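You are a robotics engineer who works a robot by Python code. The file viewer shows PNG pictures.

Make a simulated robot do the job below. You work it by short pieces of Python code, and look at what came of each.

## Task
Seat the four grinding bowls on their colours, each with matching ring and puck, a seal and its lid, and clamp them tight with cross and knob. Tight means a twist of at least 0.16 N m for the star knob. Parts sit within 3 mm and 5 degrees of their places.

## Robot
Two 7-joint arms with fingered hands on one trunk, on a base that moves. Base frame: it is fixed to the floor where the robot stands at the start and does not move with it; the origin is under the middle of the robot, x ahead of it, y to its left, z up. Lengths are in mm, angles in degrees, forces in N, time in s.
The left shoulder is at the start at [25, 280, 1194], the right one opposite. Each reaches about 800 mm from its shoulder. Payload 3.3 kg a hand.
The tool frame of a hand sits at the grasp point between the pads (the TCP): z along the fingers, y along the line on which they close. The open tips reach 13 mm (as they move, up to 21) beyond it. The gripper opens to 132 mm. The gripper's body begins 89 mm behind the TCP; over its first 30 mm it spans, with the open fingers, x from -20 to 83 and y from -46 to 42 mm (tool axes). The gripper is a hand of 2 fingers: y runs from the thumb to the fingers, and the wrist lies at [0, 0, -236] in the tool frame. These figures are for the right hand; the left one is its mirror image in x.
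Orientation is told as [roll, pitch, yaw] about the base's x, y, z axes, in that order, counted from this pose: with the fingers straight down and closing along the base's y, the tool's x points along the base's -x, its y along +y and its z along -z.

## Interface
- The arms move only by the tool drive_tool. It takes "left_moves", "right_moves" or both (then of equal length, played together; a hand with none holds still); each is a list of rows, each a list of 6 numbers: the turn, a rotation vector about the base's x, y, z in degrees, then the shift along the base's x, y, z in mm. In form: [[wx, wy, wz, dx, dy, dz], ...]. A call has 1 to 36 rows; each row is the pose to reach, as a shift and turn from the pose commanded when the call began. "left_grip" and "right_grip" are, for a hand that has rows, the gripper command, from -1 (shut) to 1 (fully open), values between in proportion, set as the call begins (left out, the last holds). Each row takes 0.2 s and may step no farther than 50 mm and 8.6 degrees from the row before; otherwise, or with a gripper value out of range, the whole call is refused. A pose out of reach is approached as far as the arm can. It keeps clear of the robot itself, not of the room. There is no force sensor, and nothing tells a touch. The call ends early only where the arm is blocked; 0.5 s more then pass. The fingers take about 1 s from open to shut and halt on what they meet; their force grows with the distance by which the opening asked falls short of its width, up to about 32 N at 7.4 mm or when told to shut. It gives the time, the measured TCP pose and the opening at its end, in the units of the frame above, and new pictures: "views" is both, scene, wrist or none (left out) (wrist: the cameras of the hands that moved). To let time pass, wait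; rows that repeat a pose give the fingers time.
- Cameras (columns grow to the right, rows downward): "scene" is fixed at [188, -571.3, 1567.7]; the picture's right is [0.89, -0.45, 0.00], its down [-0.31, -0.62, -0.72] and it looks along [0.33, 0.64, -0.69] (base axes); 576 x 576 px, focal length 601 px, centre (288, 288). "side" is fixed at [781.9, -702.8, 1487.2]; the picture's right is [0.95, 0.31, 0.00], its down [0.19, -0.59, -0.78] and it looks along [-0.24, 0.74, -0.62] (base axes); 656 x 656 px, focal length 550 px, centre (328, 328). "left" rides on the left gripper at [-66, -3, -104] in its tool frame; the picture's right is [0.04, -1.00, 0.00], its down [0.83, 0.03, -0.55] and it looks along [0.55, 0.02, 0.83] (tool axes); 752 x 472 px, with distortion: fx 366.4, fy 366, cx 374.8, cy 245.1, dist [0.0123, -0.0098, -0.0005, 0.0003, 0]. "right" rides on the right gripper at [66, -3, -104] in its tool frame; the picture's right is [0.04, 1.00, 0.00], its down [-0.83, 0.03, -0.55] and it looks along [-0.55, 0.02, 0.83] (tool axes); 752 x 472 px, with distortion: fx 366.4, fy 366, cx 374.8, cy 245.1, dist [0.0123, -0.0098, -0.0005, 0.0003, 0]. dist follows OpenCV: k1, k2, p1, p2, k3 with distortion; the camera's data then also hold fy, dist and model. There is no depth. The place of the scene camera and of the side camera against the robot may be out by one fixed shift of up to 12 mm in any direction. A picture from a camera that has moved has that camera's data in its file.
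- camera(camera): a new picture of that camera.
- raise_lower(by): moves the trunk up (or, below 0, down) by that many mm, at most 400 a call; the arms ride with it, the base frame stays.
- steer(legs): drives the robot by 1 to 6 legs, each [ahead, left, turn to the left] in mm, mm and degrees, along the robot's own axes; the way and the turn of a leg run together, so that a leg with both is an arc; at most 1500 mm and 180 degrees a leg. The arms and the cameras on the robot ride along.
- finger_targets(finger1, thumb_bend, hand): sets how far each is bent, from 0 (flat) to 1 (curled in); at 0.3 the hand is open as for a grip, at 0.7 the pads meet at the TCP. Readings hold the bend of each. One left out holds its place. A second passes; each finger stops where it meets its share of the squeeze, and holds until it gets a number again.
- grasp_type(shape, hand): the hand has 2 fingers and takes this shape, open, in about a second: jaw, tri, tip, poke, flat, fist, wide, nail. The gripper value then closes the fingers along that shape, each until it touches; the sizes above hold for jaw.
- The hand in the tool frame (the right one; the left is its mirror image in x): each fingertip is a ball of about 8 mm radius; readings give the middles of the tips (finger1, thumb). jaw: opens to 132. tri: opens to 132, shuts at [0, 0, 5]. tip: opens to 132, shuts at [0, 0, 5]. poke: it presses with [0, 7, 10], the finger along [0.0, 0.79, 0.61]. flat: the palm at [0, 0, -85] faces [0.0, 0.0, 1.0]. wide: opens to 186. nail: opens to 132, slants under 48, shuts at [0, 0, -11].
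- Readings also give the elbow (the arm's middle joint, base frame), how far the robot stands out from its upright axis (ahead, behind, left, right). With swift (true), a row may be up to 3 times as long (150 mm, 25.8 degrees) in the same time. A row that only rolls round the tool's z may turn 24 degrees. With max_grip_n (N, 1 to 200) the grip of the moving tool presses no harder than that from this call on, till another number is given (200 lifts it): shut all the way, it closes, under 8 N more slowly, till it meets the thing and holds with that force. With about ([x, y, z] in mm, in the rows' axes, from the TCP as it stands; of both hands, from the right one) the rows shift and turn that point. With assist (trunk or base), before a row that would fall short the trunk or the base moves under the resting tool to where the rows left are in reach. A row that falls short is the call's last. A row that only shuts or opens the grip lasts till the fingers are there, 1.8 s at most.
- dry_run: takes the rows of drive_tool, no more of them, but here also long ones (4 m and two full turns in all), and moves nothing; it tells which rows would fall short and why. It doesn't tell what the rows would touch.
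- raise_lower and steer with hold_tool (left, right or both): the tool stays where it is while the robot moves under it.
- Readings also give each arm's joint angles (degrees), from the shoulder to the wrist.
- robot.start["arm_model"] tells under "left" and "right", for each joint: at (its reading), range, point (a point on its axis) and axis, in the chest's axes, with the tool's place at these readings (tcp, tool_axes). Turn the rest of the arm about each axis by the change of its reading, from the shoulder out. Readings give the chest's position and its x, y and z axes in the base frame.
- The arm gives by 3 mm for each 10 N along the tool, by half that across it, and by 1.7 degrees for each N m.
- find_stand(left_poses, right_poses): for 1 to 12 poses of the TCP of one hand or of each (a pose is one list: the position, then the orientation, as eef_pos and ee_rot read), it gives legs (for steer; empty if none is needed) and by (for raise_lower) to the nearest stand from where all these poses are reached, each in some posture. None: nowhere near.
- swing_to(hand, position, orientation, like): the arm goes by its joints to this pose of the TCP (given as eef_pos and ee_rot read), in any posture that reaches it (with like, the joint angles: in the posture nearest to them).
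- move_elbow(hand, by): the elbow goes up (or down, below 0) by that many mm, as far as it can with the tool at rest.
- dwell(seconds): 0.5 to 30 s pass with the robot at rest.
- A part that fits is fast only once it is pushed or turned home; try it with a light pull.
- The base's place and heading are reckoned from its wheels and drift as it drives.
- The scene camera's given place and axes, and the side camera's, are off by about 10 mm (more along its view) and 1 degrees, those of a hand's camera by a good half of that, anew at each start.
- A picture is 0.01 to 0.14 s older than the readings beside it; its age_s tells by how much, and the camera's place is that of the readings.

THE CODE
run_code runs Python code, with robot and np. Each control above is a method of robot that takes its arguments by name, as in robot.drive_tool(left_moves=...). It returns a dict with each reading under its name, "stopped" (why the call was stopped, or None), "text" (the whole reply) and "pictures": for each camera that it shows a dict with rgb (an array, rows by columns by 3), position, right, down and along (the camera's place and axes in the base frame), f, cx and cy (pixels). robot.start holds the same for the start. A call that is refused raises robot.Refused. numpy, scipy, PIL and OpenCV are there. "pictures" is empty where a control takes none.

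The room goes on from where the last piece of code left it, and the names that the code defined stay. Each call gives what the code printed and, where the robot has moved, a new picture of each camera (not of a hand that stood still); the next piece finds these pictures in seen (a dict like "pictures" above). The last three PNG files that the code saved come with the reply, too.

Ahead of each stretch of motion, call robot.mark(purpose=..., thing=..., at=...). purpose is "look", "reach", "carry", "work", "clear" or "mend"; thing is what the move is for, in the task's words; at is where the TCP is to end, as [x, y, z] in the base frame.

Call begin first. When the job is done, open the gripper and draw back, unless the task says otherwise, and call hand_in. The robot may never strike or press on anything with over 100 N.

Request:
begin()

```text
The code runs in /workdir/runs/start0.
time: 0.0
left_eef_pos: [300.3, 175.1, 1119.8]
left_ee_rot: [-0.1, 0.1, 0.0]
left_finger_gap: 131.8
left_shape: jaw
left_bend: [0.3, 0.3]
left_fingertips: [[0.4, 73.7, 4.9], [0.5, -74.6, 4.9]]
left_joint angles: [140.6, 23.6, -96.8, 113.9, -83.6, 46.2, -89.8]
left_elbow: [207.5, 374.2, 1405.1]
right_eef_pos: [281.6, -36.0, 1179.2]
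right_ee_rot: [-0.1, 0.1, 0.1]
right_finger_gap: 132.1
right_shape: jaw
right_bend: [0.3, 0.3]
right_fingertips: [[-0.4, 74.0, 5.7], [0.8, -74.1, 4.9]]
right_joint angles: [150.8, -4.5, -98.1, 84.4, -83.7, 59.9, 87.9]
right_elbow: [175.2, -228.0, 1438.2]
trunk travel left (down, up): [-475.0, 286.0]
robot x, y, heading: [-2.3, 2.6, 0.2]
stands out: [391.0, 280.0, 429.0, 335.0]
chest position: [9.4, 0.6, 1193.5]
chest axes: [[0.9996, 0.0, -0.0289], [0.0, 1.0, -0.0008], [0.0289, 0.0008, 0.9996]]
at 0 s; pictures: scene, right, left, side
```

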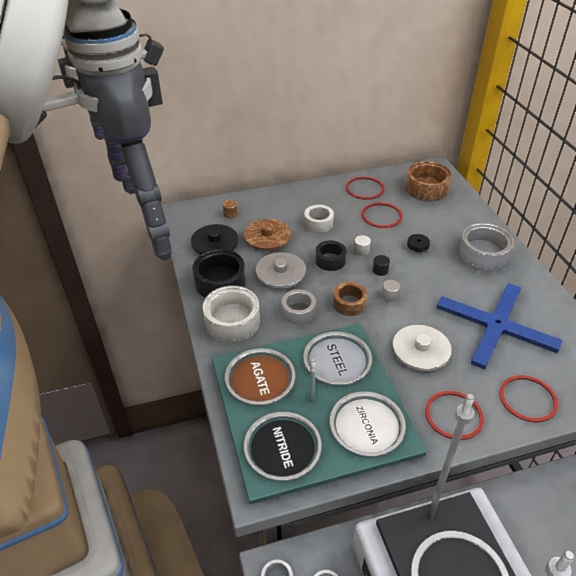

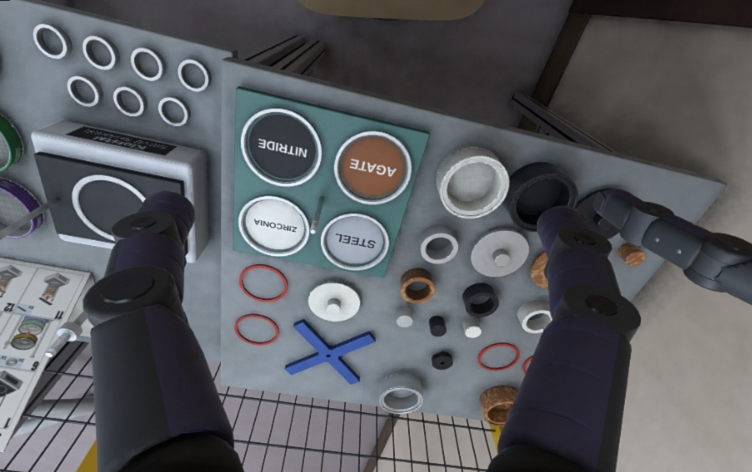

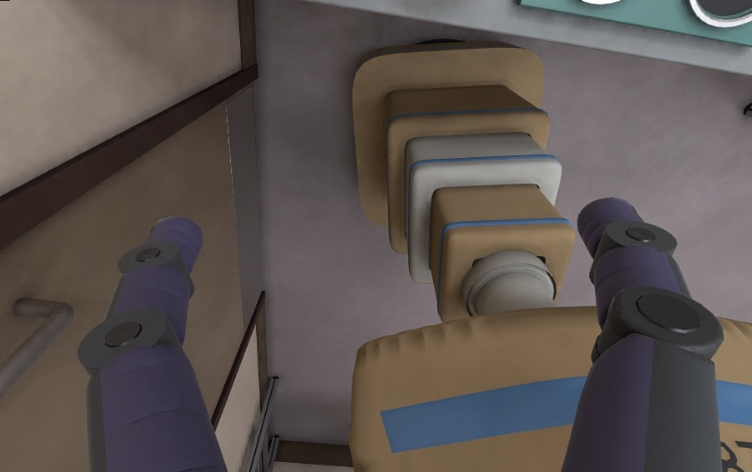

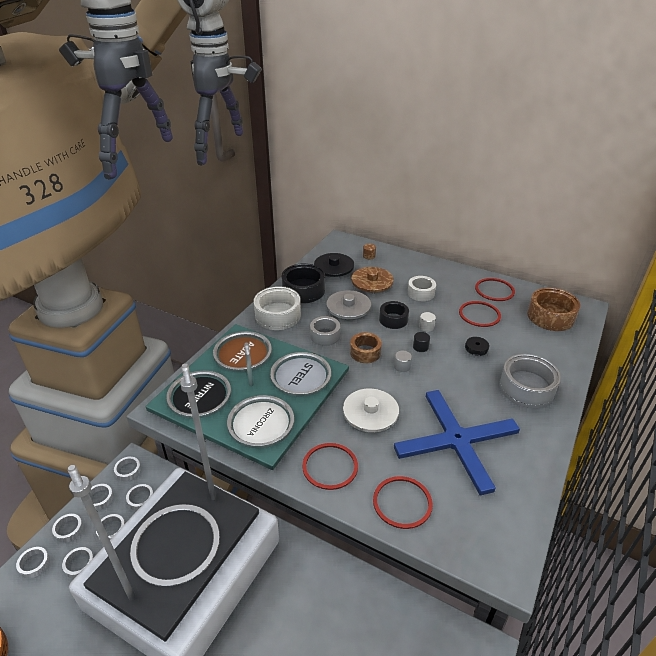

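```python
import numpy as np, cv2, json
from PIL import Image
S=robot.start
print(S.keys())
for k,v in S['pictures'].items():
    print(k,{a:(b if a!='rgb' else b.shape) for a,b in v.items()})
    Image.fromarray(v['rgb']).save(f's0_{k}.png')
print(S['arm_model'])
def up(img,box,s,name):
    x0,y0,x1,y1=box
    c=cv2.resize(img[y0:y1,x0:x1],None,fx=s,fy=s,interpolation=cv2.INTER_CUBIC)
    Image.fromarray(c).save(name)
up(S['pictures']['scene']['rgb'],(160,140,576,520),3,'a.png')
up(S['pictures']['side']['rgb'],(130,220,620,560),3,'b.png')
up(S['pictures']['right']['rgb'],(210,60,680,440),3,'c.png')
```

```text
dict_keys(['stopped', 'text', 'time', 'left_eef_pos', 'left_ee_rot', 'left_finger_gap', 'left_shape', 'left_bend', 'left_fingertips', 'left_joint angles', 'left_elbow', 'right_eef_pos', 'right_ee_rot', 'right_finger_gap', 'right_shape', 'right_bend', 'right_fingertips', 'right_joint angles', 'right_elbow', 'trunk travel left (down, up)', 'robot x, y, heading', 'stands out', 'chest position', 'chest axes', 'pictures', 'arm_model'])
scene {'position': array([ 188. , -571.3, 1567.7]), 'right': array([ 0.8917, -0.4527,  0.    ]), 'down': array([-0.3139, -0.6184, -0.7204]), 'along': array([ 0.3261,  0.6424, -0.6935]), 'f': 601.1, 'cx': 288.0, 'cy': 288.0, 'age_s': 0.07, 'rgb': (576, 576, 3)}
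right {'position': array([ 214.2,  -37.4, 1283.6]), 'right': array([-0.0407,  0.9992, -0.0013]), 'down': array([0.8322, 0.0346, 0.5535]), 'along': array([ 0.5531,  0.0215, -0.8329]), 'f': 366.4, 'cx': 374.8, 'cy': 245.1, 'fy': 366.0, 'dist': array([ 0.0123, -0.0098, -0.0005,  0.0003,  0.    ]), 'model': 'radial', 'age_s': 0.03, 'rgb': (472, 752, 3)}
left {'position': array([ 366. ,  171.8, 1222.9]), 'right': array([-0.0404, -0.9992, -0.    ]), 'down': array([-0.8317,  0.0336,  0.5542]), 'along': array([-0.5537,  0.0224, -0.8324]), 'f': 366.4, 'cx': 374.8, 'cy': 245.1, 'fy': 366.0, 'dist': array([ 0.0123, -0.0098, -0.0005,  0.0003,  0.    ]), 'model': 'radial', 'age_s': 0.05, 'rgb': (472, 752, 3)}
side {'position': array([ 781.9, -702.8, 1487.2]), 'right': array([0.9508, 0.3097, 0.    ]), 'down': array([ 0.1935, -0.5942, -0.7807]), 'along': array([-0.2418,  0.7423, -0.6249]), 'f': 549.8, 'cx': 328.0, 'cy': 328.0, 'age_s': 0.061, 'rgb': (656, 656, 3)}
{'left': {'at': [140.6, 23.63, -96.84, 113.89, -83.61, 46.25, -89.78], 'range': [[-66.0, 170.0], [-23.0, 147.0], [-147.0, 147.0], [2.0, 144.0], [-84.0, 84.0], [-115.0, 115.0], [-172.0, 172.0]], 'point': [[16.4, 213.2, 1.1], [16.4, 279.2, 1.1], [67.1, 314.2, 63.1], [194.9, 370.0, 214.4], [229.7, 173.1, 220.6], [282.3, 173.0, 173.2], [283.9, 173.0, 118.2]], 'axis': [[0.0, -1.0, -0.0008], [-0.7746, -0.0005, 0.6324], [-0.5794, -0.4002, -0.71], [0.7389, 0.1097, -0.6648], [-0.6691, 0.0025, -0.7432], [0.0029, 1.0, 0.0008], [-0.0306, -0.0007, 0.9995]], 'slides': [False, False, False, False, False, False, False], 'tcp': [289.5, 173.2, -63.0], 'tool_axes': [[-0.9995, -0.0008, -0.0306], [-0.0009, 1.0, 0.0007], [0.0306, 0.0007, -0.9995]]}, 'right': {'at': [150.76, -4.48, -98.13, 84.43, -83.73, 59.93, 87.89], 'range': [[-66.0, 170.0], [-23.0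, 147.0], [-147.0, 147.0], [2.0, 144.0], [-84.0, 84.0], [-115.0, 115.0], [-172.0, 172.0]], 'point': [[16.5, -215.2, 0.7], [16.5, -281.2, 0.6], [58.8, -274.4, 76.8], [159.9, -230.7, 250.6], [199.6, -35.2, 265.5], [261.9, -37.5, 232.0], [263.6, -37.5, 177.0]], 'axis': [[0.0, -1.0, -0.0008], [0.8741, 0.0004, -0.4858], [0.4843, 0.0775, 0.8714], [-0.8706, 0.1406, 0.4714], [0.4737, -0.0187, 0.8805], [0.0368, 0.9993, 0.0014], [0.0309, 0.0003, -0.9995]], 'slides': [False, False, False, False, False, False, False], 'tcp': [269.2, -37.4, -4.3], 'tool_axes': [[-0.9995, -0.0001, -0.0309], [-0.0001, 1.0, 0.0003], [0.0309, 0.0003, -0.9995]]}}
at 0 s; pictures: a.png, b.png, c.png
```

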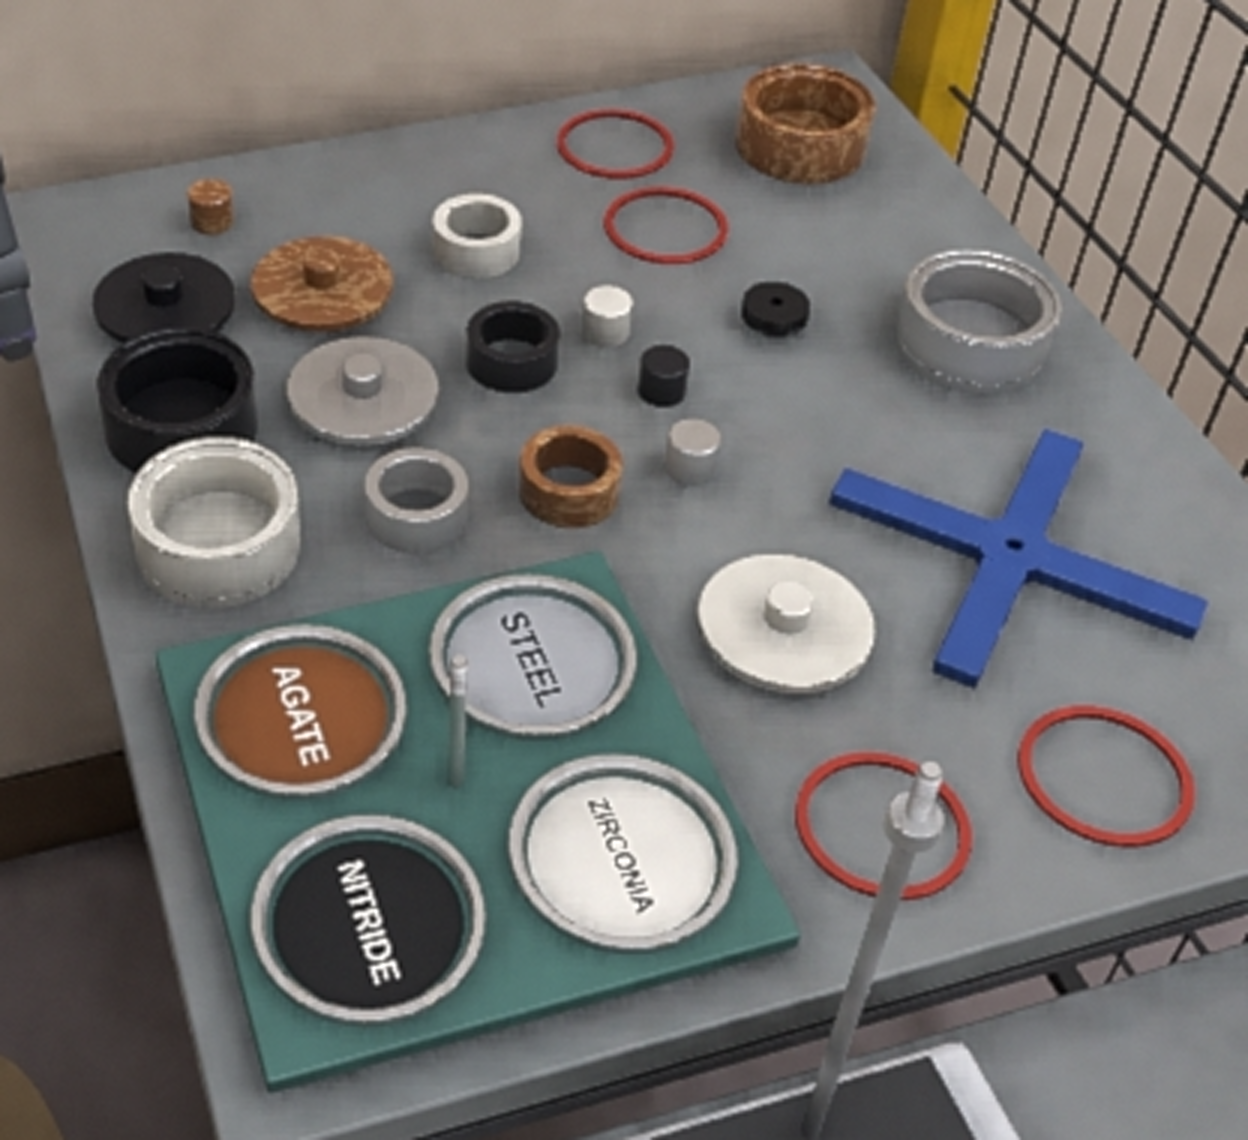

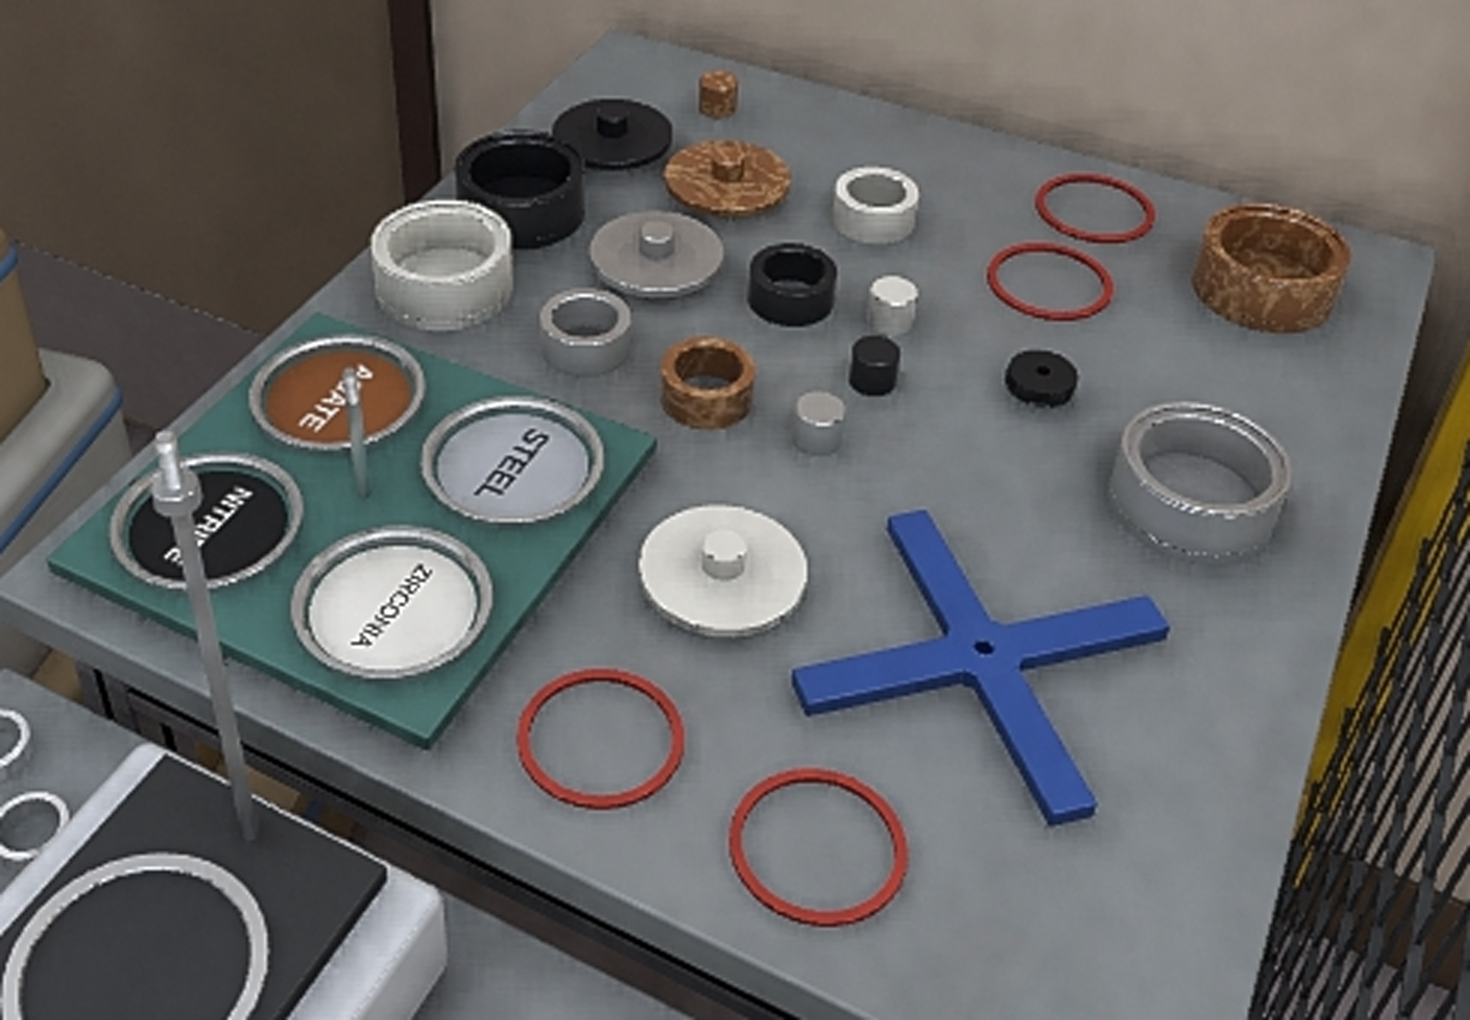

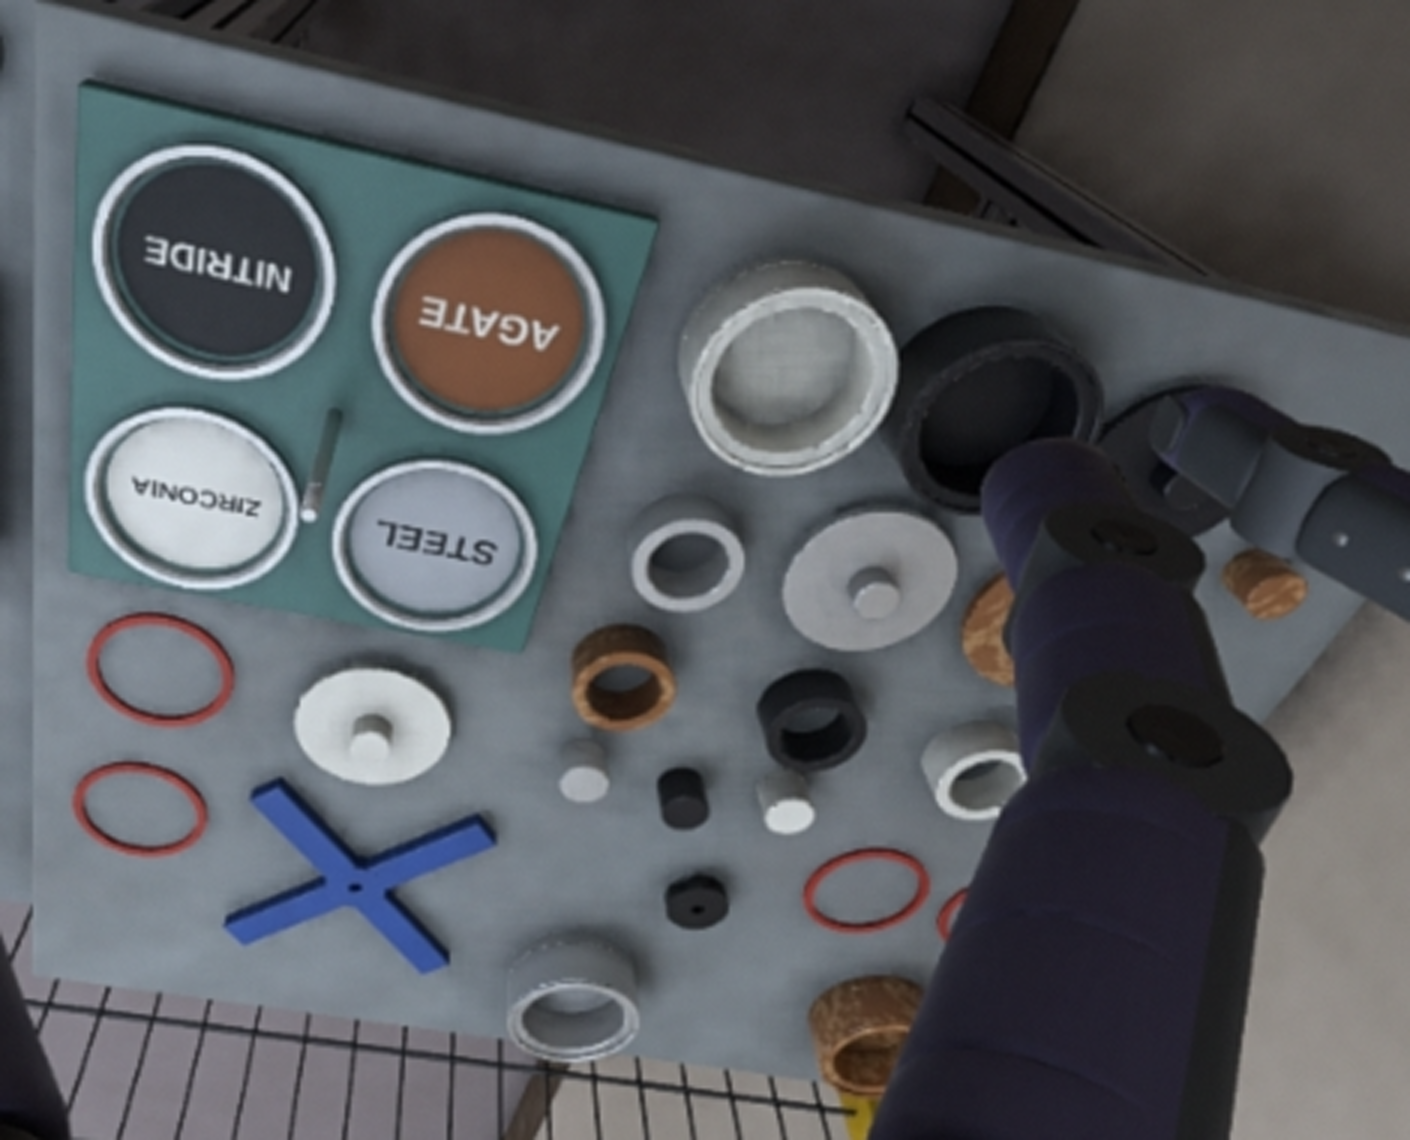

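```python
from scipy.optimize import least_squares
from scipy.spatial.transform import Rotation as Rot
def camR(c): return np.array([c['right'],c['down'],c['along']],float)
def mkcam(c,d=None):
    R=camR(c); U,_,Vt=np.linalg.svd(R); R=U@Vt
    p=np.array(c['position'],float)
    o=dict(R=R,p=p,f=c['f'],fy=c.get('fy',c['f']),cx=c['cx'],cy=c['cy'],dist=np.array(c.get('dist',np.zeros(5))),rgb=c['rgb'])
    return o if d is None else adj(o,d)
def adj(o,d):
    # d in camera axes: rot(deg) and shift(mm)
    o=dict(o); R=o['R']
    o['p']=o['p']+R.T@np.array(d[3:6]); o['R']=Rot.from_rotvec(np.radians(d[:3])).as_matrix().T@R
    return o
PO=0.0
def proj(c,P):
    P=np.atleast_2d(P); q=(P-c['p'])@c['R'].T
    x=q[:,0]/q[:,2]; y=q[:,1]/q[:,2]; k1,k2,p1,p2,k3=c['dist']; r2=x*x+y*y
    g=1+k1*r2+k2*r2*r2+k3*r2**3
    xd=x*g+2*p1*x*y+p2*(r2+2*x*x); yd=y*g+p1*(r2+2*y*y)+2*p2*x*y
    return np.c_[c['f']*xd+c['cx']-PO,c['fy']*yd+c['cy']-PO]
def ray(c,uv):
    uv=np.atleast_2d(np.array(uv,float))+PO
    K=np.array([[c['f'],0,c['cx']],[0,c['fy'],c['cy']],[0,0,1]])
    n=cv2.undistortPoints(uv.reshape(-1,1,2),K,c['dist']).reshape(-1,2)
    d=np.c_[n,np.ones(len(n))]@c['R']; return d/np.linalg.norm(d,axis=1,keepdims=True)
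def onz(c,uv,z):
    d=ray(c,uv); return c['p']+d*((z-c['p'][2])/d[:,2])[:,None]
def tri(cs,uvs):
    A=np.zeros((3,3));b=np.zeros(3)
    for c,uv in zip(cs,uvs):
        d=ray(c,uv)[0];M=np.eye(3)-np.outer(d,d);A+=M;b+=M@c['p']
    return np.linalg.solve(A,b)
C0={k:mkcam(v) for k,v in S['pictures'].items()}
off={'scene':(160,140),'side':(130,220),'right':(210,60)}
names=['scene','side','right']
pts={'A':[(158,652),(317,312),(658,218)],'S':[(598,551),(657,436),(524,651)],'Z':[(797,931),(427,737),(69,571)],'N':[(270,1082),(48,562),(81,84)],
'cross':[(1015,544),(984,647),(355,887)],'knob':[(776,301),(1043,370),(697,909)],'ptop':[(459,660),(350,372),(309,516)],'pbase':[(456,783),(362,493),(335,412)],
'wlid':[(789,598),(724,546),(370,742)],'slid':[(363,366),(657,232),(875,597)],'wp':[(608,300),(893,291),(789,815)],'sp':[(694,437),(820,408),(584,783)],'bp':[(665,361),(876,350),(685,812)],'ap':[(210,192),(718,81),(1278,592)],
'seal1':[(884,826),(601,739),(161,670)],'seal2':[(1106,775),(818,847),(140,809)],'seal3':[(666,225),(1050,281),(866,890)],
'sring':[(416,482),(586,315),(688,565)],'aring':[(571,459),(708,366),(624,689)],'wbowl':[(214,494),(442,244),(794,381)],'sbowl':[(983,297),(1207,459),(573,1019)]}
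UV={k:[(np.array(p)+.5)/3-.5+off[n] for p,n in zip(v,names)] for k,v in pts.items()}
for k,v in UV.items():
    P=tri([C0[n] for n in names],v)
    print(k,P.round(1),[ (proj(C0[n],P)[0]-u).round(1).tolist() for n,u in zip(names,v)])
keys=list(UV)
def res(x):
    r=[];cs=[adj(C0[n],x[6*i:6*i+6]) for i,n in enumerate(names)]
    P=x[18:].reshape(-1,3)
    for i,c in enumerate(cs):
        r.append(((proj(c,P)-np.array([UV[k][i] for k in keys]))/0.4).ravel())
        s=0.5 if i==2 else 1
        r.append(x[6*i:6*i+6]/(np.array([.6,.6,.6,8,8,10])*s*(0.7 if i==2 else 1)))
    return np.concatenate(r)
x0=np.r_[np.zeros(18),np.concatenate([tri([C0[n] for n in names],UV[k]) for k in keys])]
sol=least_squares(res,x0)
print(sol.x[:18].reshape(3,6).round(2),np.sqrt(np.mean(sol.fun**2)))
for k,P in zip(keys,sol.x[18:].reshape(-1,3)): print(k,P.round(1))
D0={n:sol.x[6*i:6*i+6] for i,n in enumerate(names)}
```

```text
A [352.7  34.  825.9] [[-4.2, -0.9], [-0.3, 2.0], [-1.2, 4.6]]
S [595.2  -8.3 821.1] [[-6.7, 1.4], [0.5, 3.1], [-0.8, 6.5]]
Z [ 551.5 -250.4  818.8] [[-10.0, -0.4], [2.4, 4.3], [-3.5, 5.4]]
N [ 308.2 -204.3  817. ] [[-6.2, -3.7], [2.2, 3.4], [-4.8, 1.3]]
cross [ 803.6 -108.1  817. ] [[-9.9, 3.0], [2.0, 4.6], [-1.5, 7.8]]
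knob [806.3 118.  825.1] [[-6.3, 3.7], [0.6, 3.3], [0.7, 8.0]]
ptop [ 452.2 -105.6  913.4] [[-7.0, 0.3], [1.5, 2.6], [-2.5, 5.7]]
pbase [ 450.9 -107.2  822.6] [[-7.4, -1.0], [1.3, 3.2], [-2.8, 4.9]]
wlid [658.9 -93.  831.9] [[-8.8, 2.6], [1.3, 3.7], [-1.3, 7.7]]
slid [540.4 169.4 838.2] [[-4.2, 2.7], [-0.6, 2.2], [1.5, 7.6]]
wp [704.7 157.  835.3] [[-5.5, 3.7], [0.3, 2.6], [1.0, 8.0]]
sp [684.1  32.  833.5] [[-6.9, 2.7], [0.7, 3.2], [-0.3, 7.5]]
bp [705.5  94.5 834.3] [[-6.3, 3.1], [0.4, 3.1], [0.3, 7.8]]
ap [528.4 372.8 839. ] [[-2.5, 2.9], [-1.0, 2.2], [3.8, 7.6]]
seal1 [ 630.1 -216.3  805.3] [[-10.5, 0.4], [2.3, 4.7], [-3.1, 6.2]]
seal2 [ 746.8 -244.1  805.6] [[-11.8, 1.8], [2.8, 5.3], [-2.8, 7.1]]
seal3 [800.7 232.5 810.3] [[-5.3, 3.7], [0.3, 3.0], [1.4, 7.9]]
sring [523.7  70.3 837.3] [[-5.1, 1.7], [-0.2, 2.3], [0.1, 6.7]]
aring [610.5  47.7 834.8] [[-6.4, 2.6], [0.3, 2.8], [-0.0, 7.6]]
wbowl [414.7  99.1 851.4] [[-3.8, 1.9], [-0.3, 1.0], [0.2, 6.1]]
sbowl [903.   43.1 844.8] [[-8.0, 4.8], [1.6, 3.9], [0.1, 9.0]]
[[-0.27 -0.26  0.42 -1.11  9.42 25.38]
 [-0.22 -0.06  0.13  7.05 15.72  1.86]
 [-0.18 -0.17 -0.09  0.19  1.01 -6.09]] 0.6622818666758549
A [355.1  38.  802.4]
S [600.3  -7.7 802.6]
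Z [ 554.4 -253.7  805.3]
N [ 309.6 -207.3  801.9]
cross [ 808.3 -109.7  801.7]
knob [812.9 120.3 806.5]
ptop [ 455.9 -107.4  897.5]
pbase [ 454.3 -108.5  804.9]
wlid [663.5 -94.3 815.8]
slid [546.1 175.7 815.7]
wp [711.4 160.9 815.5]
sp [689.8  33.  815.4]
bp [711.8  96.9 815.3]
ap [534.5 386.7 813.7]
seal1 [ 633.5 -219.2  791.2]
seal2 [ 750.2 -247.   792.1]
seal3 [808.1 237.3 790. ]
sring [528.9  73.6 816.5]
aring [616.1  49.6 815.5]
wbowl [418.6 105.  828.1]
sbowl [909.   43.5 828. ]
at 0 s; pictures: none, as the robot has not moved
```

```python
def tile(items,name,cols=None):
    ims=[]
    for img,box,s in items:
        x0,y0,x1,y1=[int(round(b)) for b in box]
        pad=200
        im=cv2.copyMakeBorder(img,pad,pad,pad,pad,cv2.BORDER_CONSTANT)
        ims.append(cv2.resize(im[y0+pad:y1+pad,x0+pad:x1+pad],None,fx=s,fy=s,interpolation=cv2.INTER_CUBIC))
    cols=cols or len(ims); rows=-(-len(ims)//cols)
    h=max(i.shape[0] for i in ims); w=max(i.shape[1] for i in ims)
    out=np.zeros((h*rows,w*cols,3),np.uint8)
    for k,i in enumerate(ims): out[k//cols*h:k//cols*h+i.shape[0],k%cols*w:k%cols*w+i.shape[1]]=i
    Image.fromarray(out).save(name)
sc=C0['scene']['rgb'];sd=C0['side']['rgb'];rt=C0['right']['rgb']
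tile([(sd,(50,0,280,200),4),(sc,(50,60,210,270),4)],'a.png')
tile([(sd,(490,345,570,415),7),(sd,(238,275,318,345),7),(sc,(192,278,272,348),7),(rt,(432,145,512,225),7),(sd,(440,315,510,375),8),(sd,(335,375,410,440),7)],'b.png',3)
```

```text
at 0 s; pictures: a.png, b.png
```

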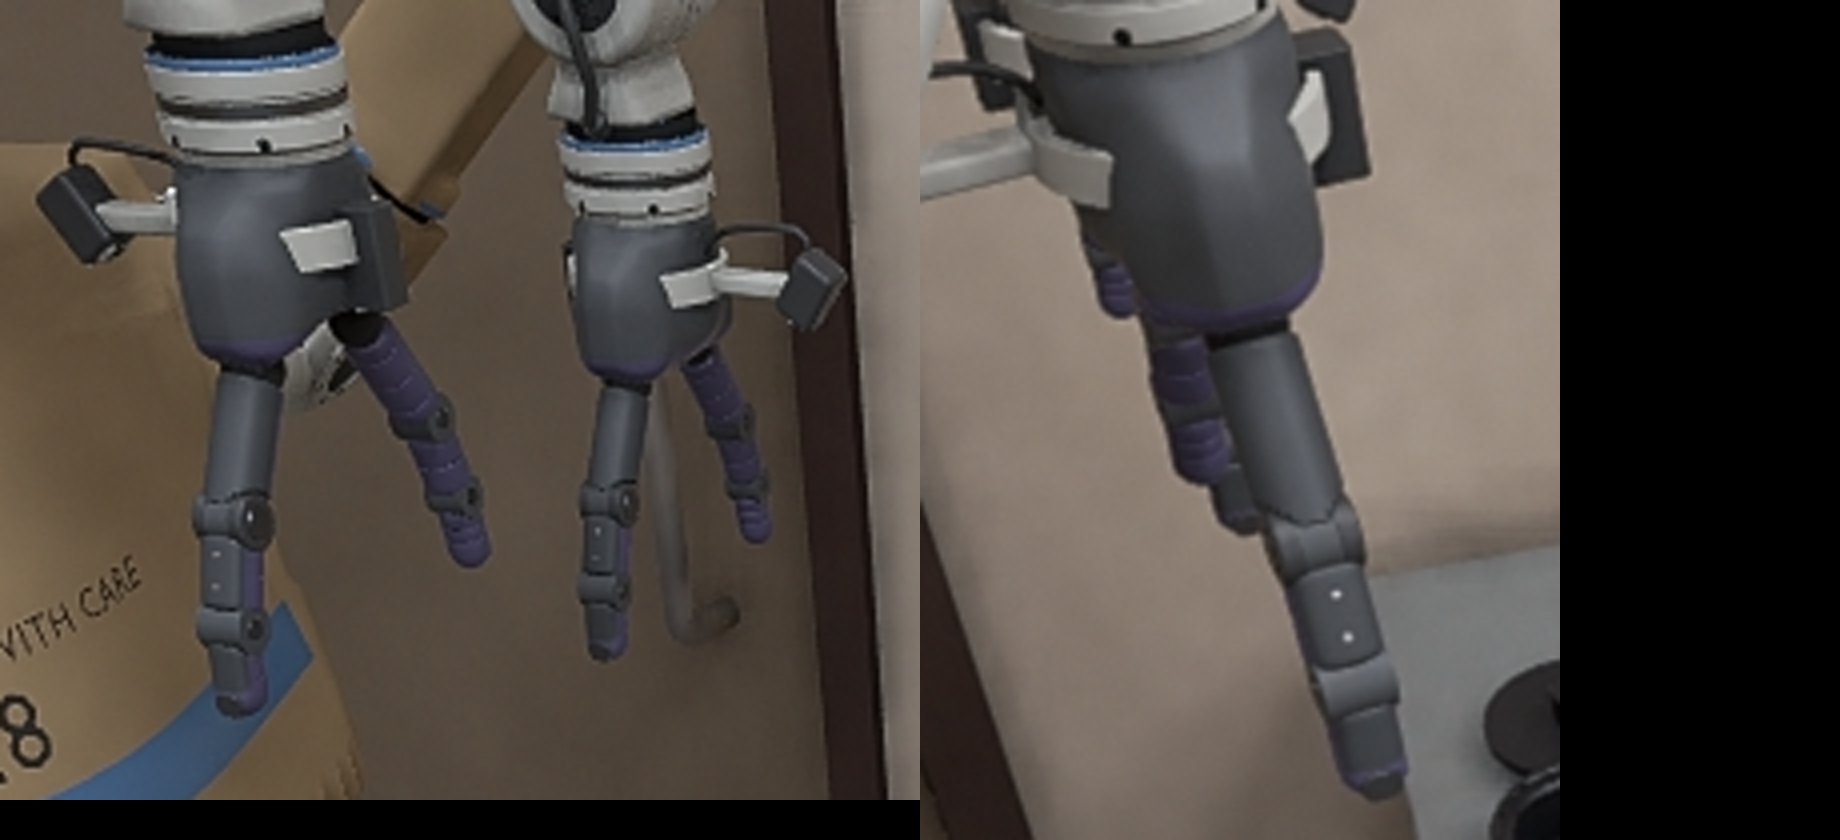

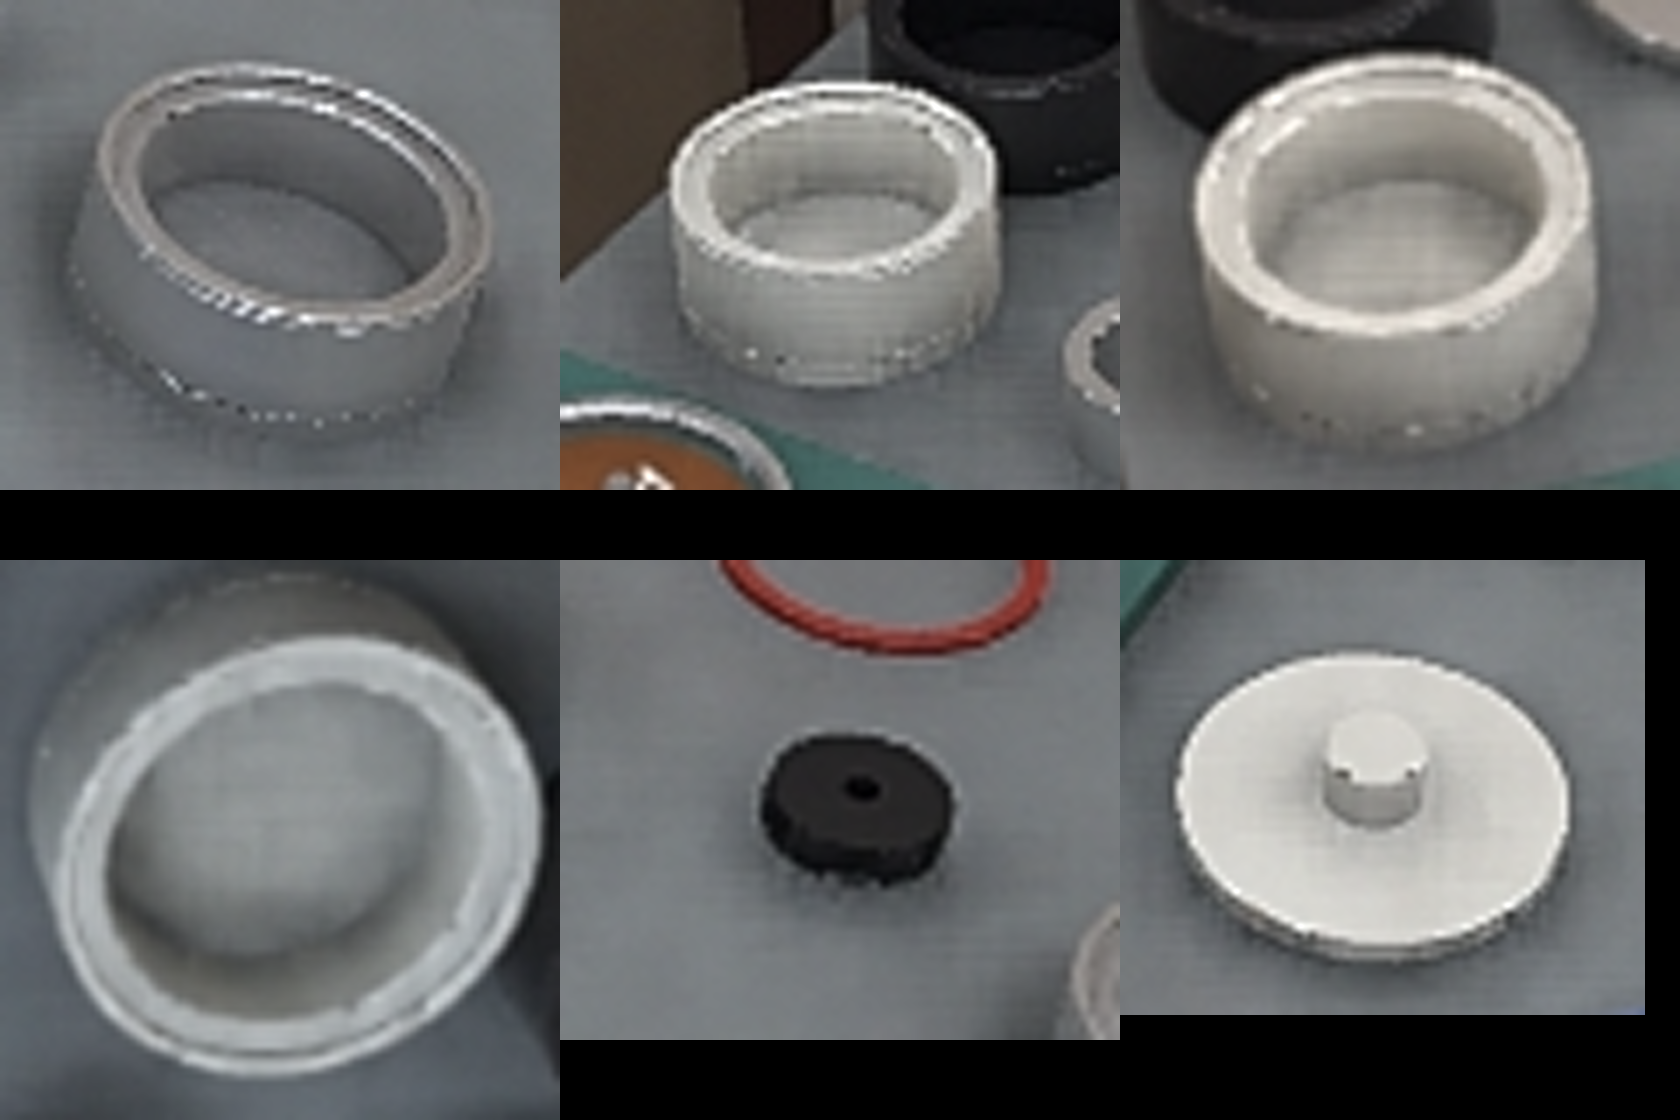

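```python
import time
def snap(name,n=3):
    ps=[robot.camera(camera=name)['pictures'][name] for _ in range(n)]
    p=dict(ps[-1]); p['rgb']=np.mean([q['rgb'].astype(np.float32) for q in ps],0).round().astype(np.uint8)
    return p
t=time.time()
P0={n:snap(n,4) for n in ['scene','side','right','left']}
print(time.time()-t)
R00=np.diag([-1.,1,-1])
def Rtool(rpy): return Rot.from_euler('xyz',rpy,degrees=True).as_matrix()@R00
def rpy_of(R): return Rot.from_matrix(R@R00.T).as_euler('xyz',degrees=True)
def tips(st,h): return np.array(st[h+'_eef_pos'])+np.array(st[h+'_fingertips'])@Rtool(st[h+'_ee_rot']).T
def view(c,box,s,curves=(),pts=(),gain=1.0,gamma=1.0):
    x0,y0,x1,y1=[int(round(b)) for b in box]; pad=400
    im=cv2.copyMakeBorder(c['rgb'],pad,pad,pad,pad,cv2.BORDER_CONSTANT)
    im=cv2.resize(im[y0+pad:y1+pad,x0+pad:x1+pad],None,fx=s,fy=s,interpolation=cv2.INTER_CUBIC)
    if gain!=1 or gamma!=1: im=np.clip((im/255.)**gamma*255*gain,0,255).astype(np.uint8)
    im=np.ascontiguousarray(im)
    f=lambda uv:((uv-[x0,y0]+.5)*s-.5)
    for cv in curves:
        if isinstance(cv,tuple): cv,col=cv
        else: col=(0,255,0)
        uv=f(proj(c,cv)) if np.shape(cv)[1]==3 else f(np.array(cv))
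        for u in uv:
            if np.all(np.abs(u)<1e4): cv2.circle(im,(int(u[0]*16),int(u[1]*16)),14,col,-1,cv2.LINE_AA,4)
    for P in pts:
        u=f(proj(c,P))[0] if len(P)==3 else f(np.array(P))
        if np.all(np.abs(u)<1e4): cv2.drawMarker(im,(int(round(u[0])),int(round(u[1]))),(255,255,0),cv2.MARKER_CROSS,12,1)
    return im
def save(ims,name,cols=None):
    if isinstance(ims,np.ndarray): ims=[ims]
    cols=cols or len(ims); rows=-(-len(ims)//cols)
    h=max(i.shape[0] for i in ims); w=max(i.shape[1] for i in ims)
    out=np.zeros((h*rows,w*cols,3),np.uint8)
    for k,i in enumerate(ims): out[k//cols*h:k//cols*h+i.shape[0],k%cols*w:k%cols*w+i.shape[1]]=i
    Image.fromarray(out).save(name)
def circ(x,y,z,r,n=48,a0=0,a1=360):
    a=np.radians(np.linspace(a0,a1,n,endpoint=False)); return np.c_[x+r*np.cos(a),y+r*np.sin(a),np.full(n,z)]
def ball(c,P,r,n=36):
    d=P-c['p'];L=np.linalg.norm(d);d/=L;u=np.cross(d,[0,0,1.]);u/=np.linalg.norm(u);v=np.cross(d,u)
    a=np.linspace(0,2*np.pi,n,endpoint=False); rr=r*np.sqrt(1-(r/L)**2)
    return P-d*r*r/L+rr*(np.outer(np.cos(a),u)+np.outer(np.sin(a),v))
CA={n:mkcam(P0[n],D0.get(n)) for n in P0}
T=np.r_[tips(S,'left'),tips(S,'right')]
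ims=[]
for n,idx in [('side',[0,1,2,3]),('scene',[0,1,2,3]),('right',[1,2,3]),('left',[0,1])]:
    c=CA[n]
    for i in idx:
        u=proj(c,T[i])[0]; w=20 if n in('side','scene') else 50
        ims.append(view(c,(u[0]-w,u[1]-w,u[0]+w,u[1]+w),150/w,[ball(c,T[i],8)],[T[i]],gamma=.7))
save(ims,'a.png',4)
```

```text
12.369678258895874
at 0 s; pictures: a.png
```

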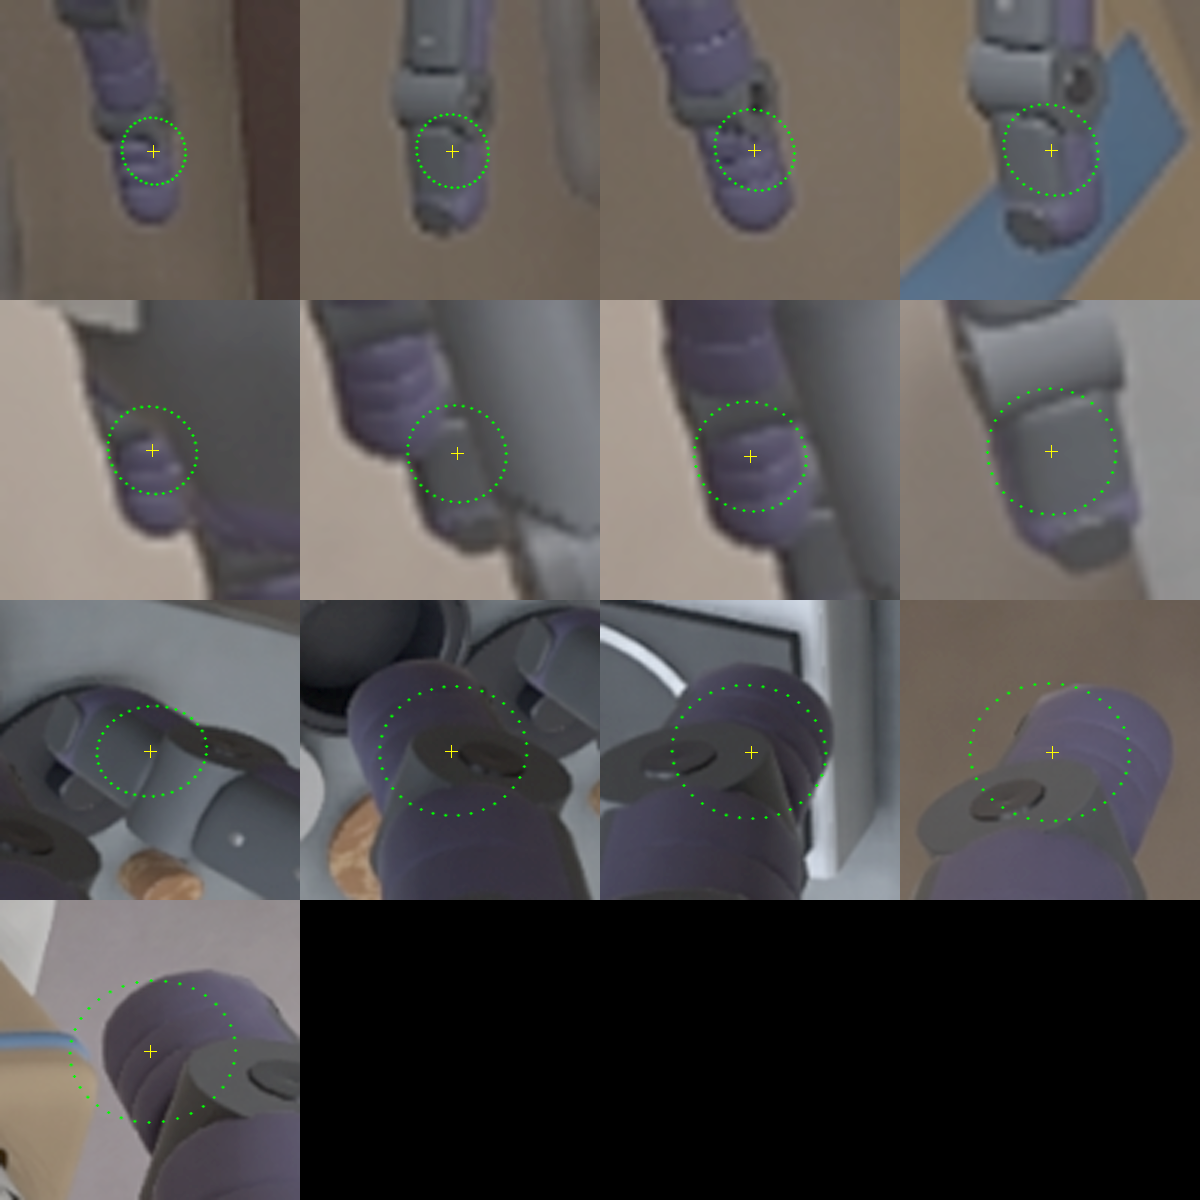

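```python
tipobs=[]
for n,i,d,s,sig in [('side',0,(-3,44),7.5,.6),('side',1,(-2,48),7.5,.6),('side',2,(0,42),7.5,.6),('side',3,(5,53),7.5,.7),
                ('scene',0,(3,47),7.5,.8),('scene',1,(11,55),7.5,1),('scene',2,(10,41),7.5,.8),('scene',3,(25,57),7.5,1),
                ('right',1,(-50,-16),3,3),('right',2,(-29,-24),3,2),('right',3,(9,-22),3,2)]:
    tipobs.append((n,T[i],proj(CA[n],T[i])[0]+np.array(d)/s,sig))
def res2(x):
    r=[res(x)]
    cs={n:adj(C0[n],x[6*i:6*i+6]) for i,n in enumerate(names)}
    for n,P,u,sig in tipobs: r.append((proj(cs[n],P)[0]-u)/sig)
    return np.concatenate(r)
sol=least_squares(res2,sol.x)
print(sol.x[:18].reshape(3,6).round(2),np.sqrt(np.mean(sol.fun**2)),sol.fun[-22:].round(1))
for k,P in zip(keys,sol.x[18:].reshape(-1,3)): print(k,P.round(1))
D0={n:sol.x[6*i:6*i+6] for i,n in enumerate(names)}
CA={n:mkcam(P0[n],D0.get(n)) for n in P0}
def topmap(c,z,xr,yr,s):
    xs=np.arange(xr[1],xr[0],-1/s); ys=np.arange(yr[1],yr[0],-1/s)
    X,Y=np.meshgrid(xs,ys,indexing='ij'); uv=proj(c,np.c_[X.ravel(),Y.ravel(),np.full(X.size,z)]).astype(np.float32)
    return cv2.remap(c['rgb'],uv[:,0].reshape(X.shape),uv[:,1].reshape(X.shape),cv2.INTER_CUBIC)
zt=sol.x[18:].reshape(-1,3)[keys.index('seal1'),2]-3
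im=topmap(CA['side'],zt,(100,1150),(-700,600),1)
for x in range(100,1151,100): cv2.line(im,(0,1150-x),(1300,1150-x),(255,255,0),1); cv2.putText(im,str(x),(2,1150-x-2),0,.5,(255,255,255))
for y in range(-700,601,100): cv2.line(im,(600-y,0),(600-y,1050),(255,255,0),1); cv2.putText(im,str(y),(600-y+2,12),0,.5,(255,255,255))
save(im,'a.png')
```

```text
[[-5.000e-02 -1.600e-01  6.300e-01 -4.690e+00  5.220e+00  2.533e+01]
 [-1.000e-02  2.000e-02  2.700e-01  5.180e+00  1.021e+01  1.820e+00]
 [-2.800e-01 -2.000e-02  1.900e-01  1.470e+00  4.100e+00 -1.118e+01]] 0.7296053957755263 [ 0.3 -0.8  0.4 -1.1  0.1  0.9 -0.5 -0.5  0.8 -0.3  0.  -1.1  0.6  1.6
 -0.7 -0.4  2.1 -0.4 -1.  -0.6 -0.1  0.1]
A [354.6  40.7 812.8]
S [598.6  -5.1 812.1]
Z [ 552.1 -249.6  813.7]
N [ 308.7 -202.7  811.1]
cross [ 805.5 -107.1  810.5]
knob [810.8 121.7 816.3]
ptop [ 454.4 -104.2  906.3]
pbase [ 452.9 -105.   814.3]
wlid [661.3 -91.4 824.7]
slid [545.2 177.3 826.1]
wp [709.8 162.3 825.5]
sp [687.9  35.1 824.9]
bp [710.   98.6 825.1]
ap [534.4 387.2 824.8]
seal1 [ 631.1 -215.5  799.6]
seal2 [ 747.3 -243.5  800.3]
seal3 [806.4 238.2 800.4]
sring [527.7  75.8 826.4]
aring [614.5  51.8 825.2]
wbowl [418.  107.1 838.4]
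sbowl [906.4  44.9 837.2]
at 0 s; pictures: a.png
```

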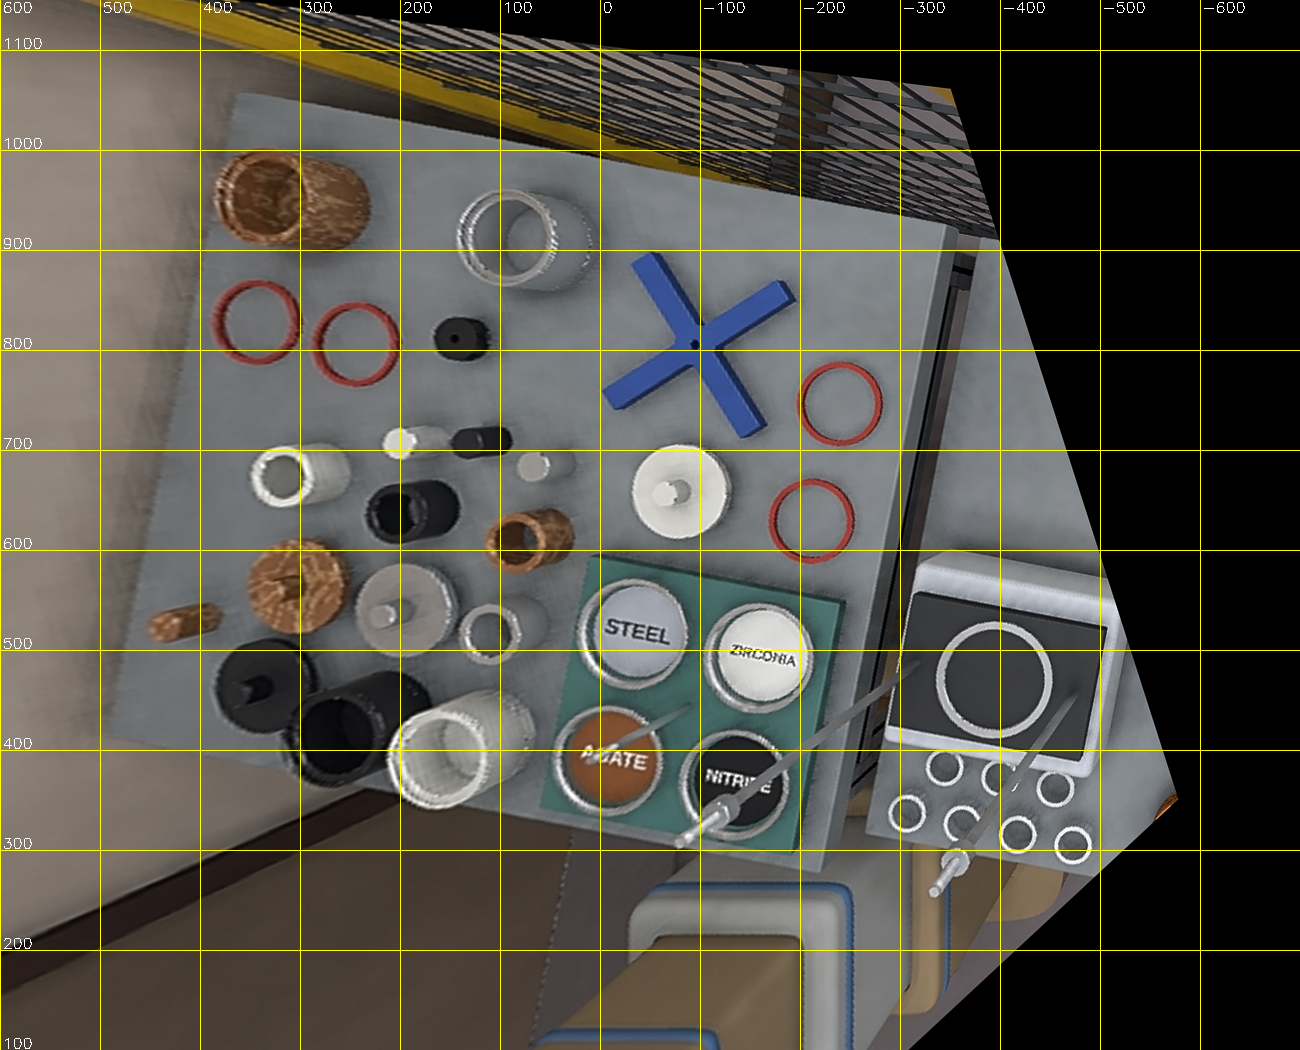

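```python
print('wall foot',onz(CA['scene'],[(131,430),(215,412)],0).round(0))
print('yellow post', tri([CA['scene'],CA['side']],[(484,90),(655,255)]).round(0))
print('rod1 top',tri([CA['scene'],CA['side'],CA['right']],[(470,396.5),(185,366),(50,354)]).round(0), tri([CA['scene'],CA['side']],[(470,396.5),(185,366)]).round(0))
print('rod1 base',tri([CA['scene'],CA['side']],[(432,520),(213,499)]).round(0))
print('rod2 top',tri([CA['scene'],CA['side']],[(569,554),(71,468)]).round(0))
print('table',onz(CA['scene'],[(163,203),(445,157),(238,533)],798).round(0),onz(CA['side'],[(335,230),(608,301),(129,416),(530,616)],798).round(0))
print('left cam wall',onz(CA['left'],[(256,10),(257,76),(265,290),(275,440)],0).round(0))
print('base',onz(CA['left'],[(354,70),(541,55),(375,48),(525,45),(450,38)],250).round(0))
for h,P in [('left',[945,280,820]),('left',[906,45,820]),('right',[906,45,820]),('right',[747,-243,805]),('right',[380,-150,830]),('left',[820,330,805]),('left',[534,387,815]),('left',[380,-150,830]),('right',[534,387,815])]:
    r=robot.find_stand(**{h+'_poses':[P+[0,0,0]]})
    print(h,P,r['text'])
```

```text
wall foot [[217. 552.   0.]
 [463. 495.   0.]]
yellow post [1093.  314.  958.]
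rod1 top [ 499. -329. 1067.] [ 500. -328. 1067.]
rod1 base [ 498. -333.  819.]
rod2 top [ 470. -483. 1068.]
table [[ 424.  490.  798.]
 [1058.  355.  798.]
 [ 279. -229.  798.]] [[ 420.  487.  798.]
 [1059.  366.  798.]
 [ 284. -219.  798.]
 [ 925. -349.  798.]]
left cam wall [[  357.   505.     0.]
 [  189.   540.     0.]
 [ -664.   693.     0.]
 [-1873.   881.     0.]]
base [[ 229.  228.  250.]
 [ 242. -216.  250.]
 [ 273.  175.  250.]
 [ 265. -174.  250.]
 [ 287.    1.  250.]]
left [945, 280, 820] legs: [[225.0, 150.0, 0.0], [0.0, 0.0, -60.0]]
by: -100.0
left [906, 45, 820] legs: [[225.0, 150.0, 0.0], [0.0, 0.0, -90.0]]
by: -100.0
right [906, 45, 820] legs: [[225.0, 150.0, 0.0], [0.0, 0.0, 60.0]]
by: -100.0
right [747, -243, 805] legs: [[225.0, 150.0, 0.0], [0.0, 0.0, 15.0]]
by: -100.0
right [380, -150, 830] legs: []
by: 0.0
left [820, 330, 805] legs: [[225.0, 150.0, 0.0], [0.0, 0.0, -30.0]]
by: -100.0
left [534, 387, 815] legs: [[75.0, 0.0, 0.0]]
by: -100.0
left [380, -150, 830] legs: [[0.0, -150.0, 0.0]]
by: -100.0
right [534, 387, 815] legs: [[225.0, 225.0, 0.0], [0.0, 0.0, 30.0]]
by: 0.0
at 0 s; pictures: scene, side
```

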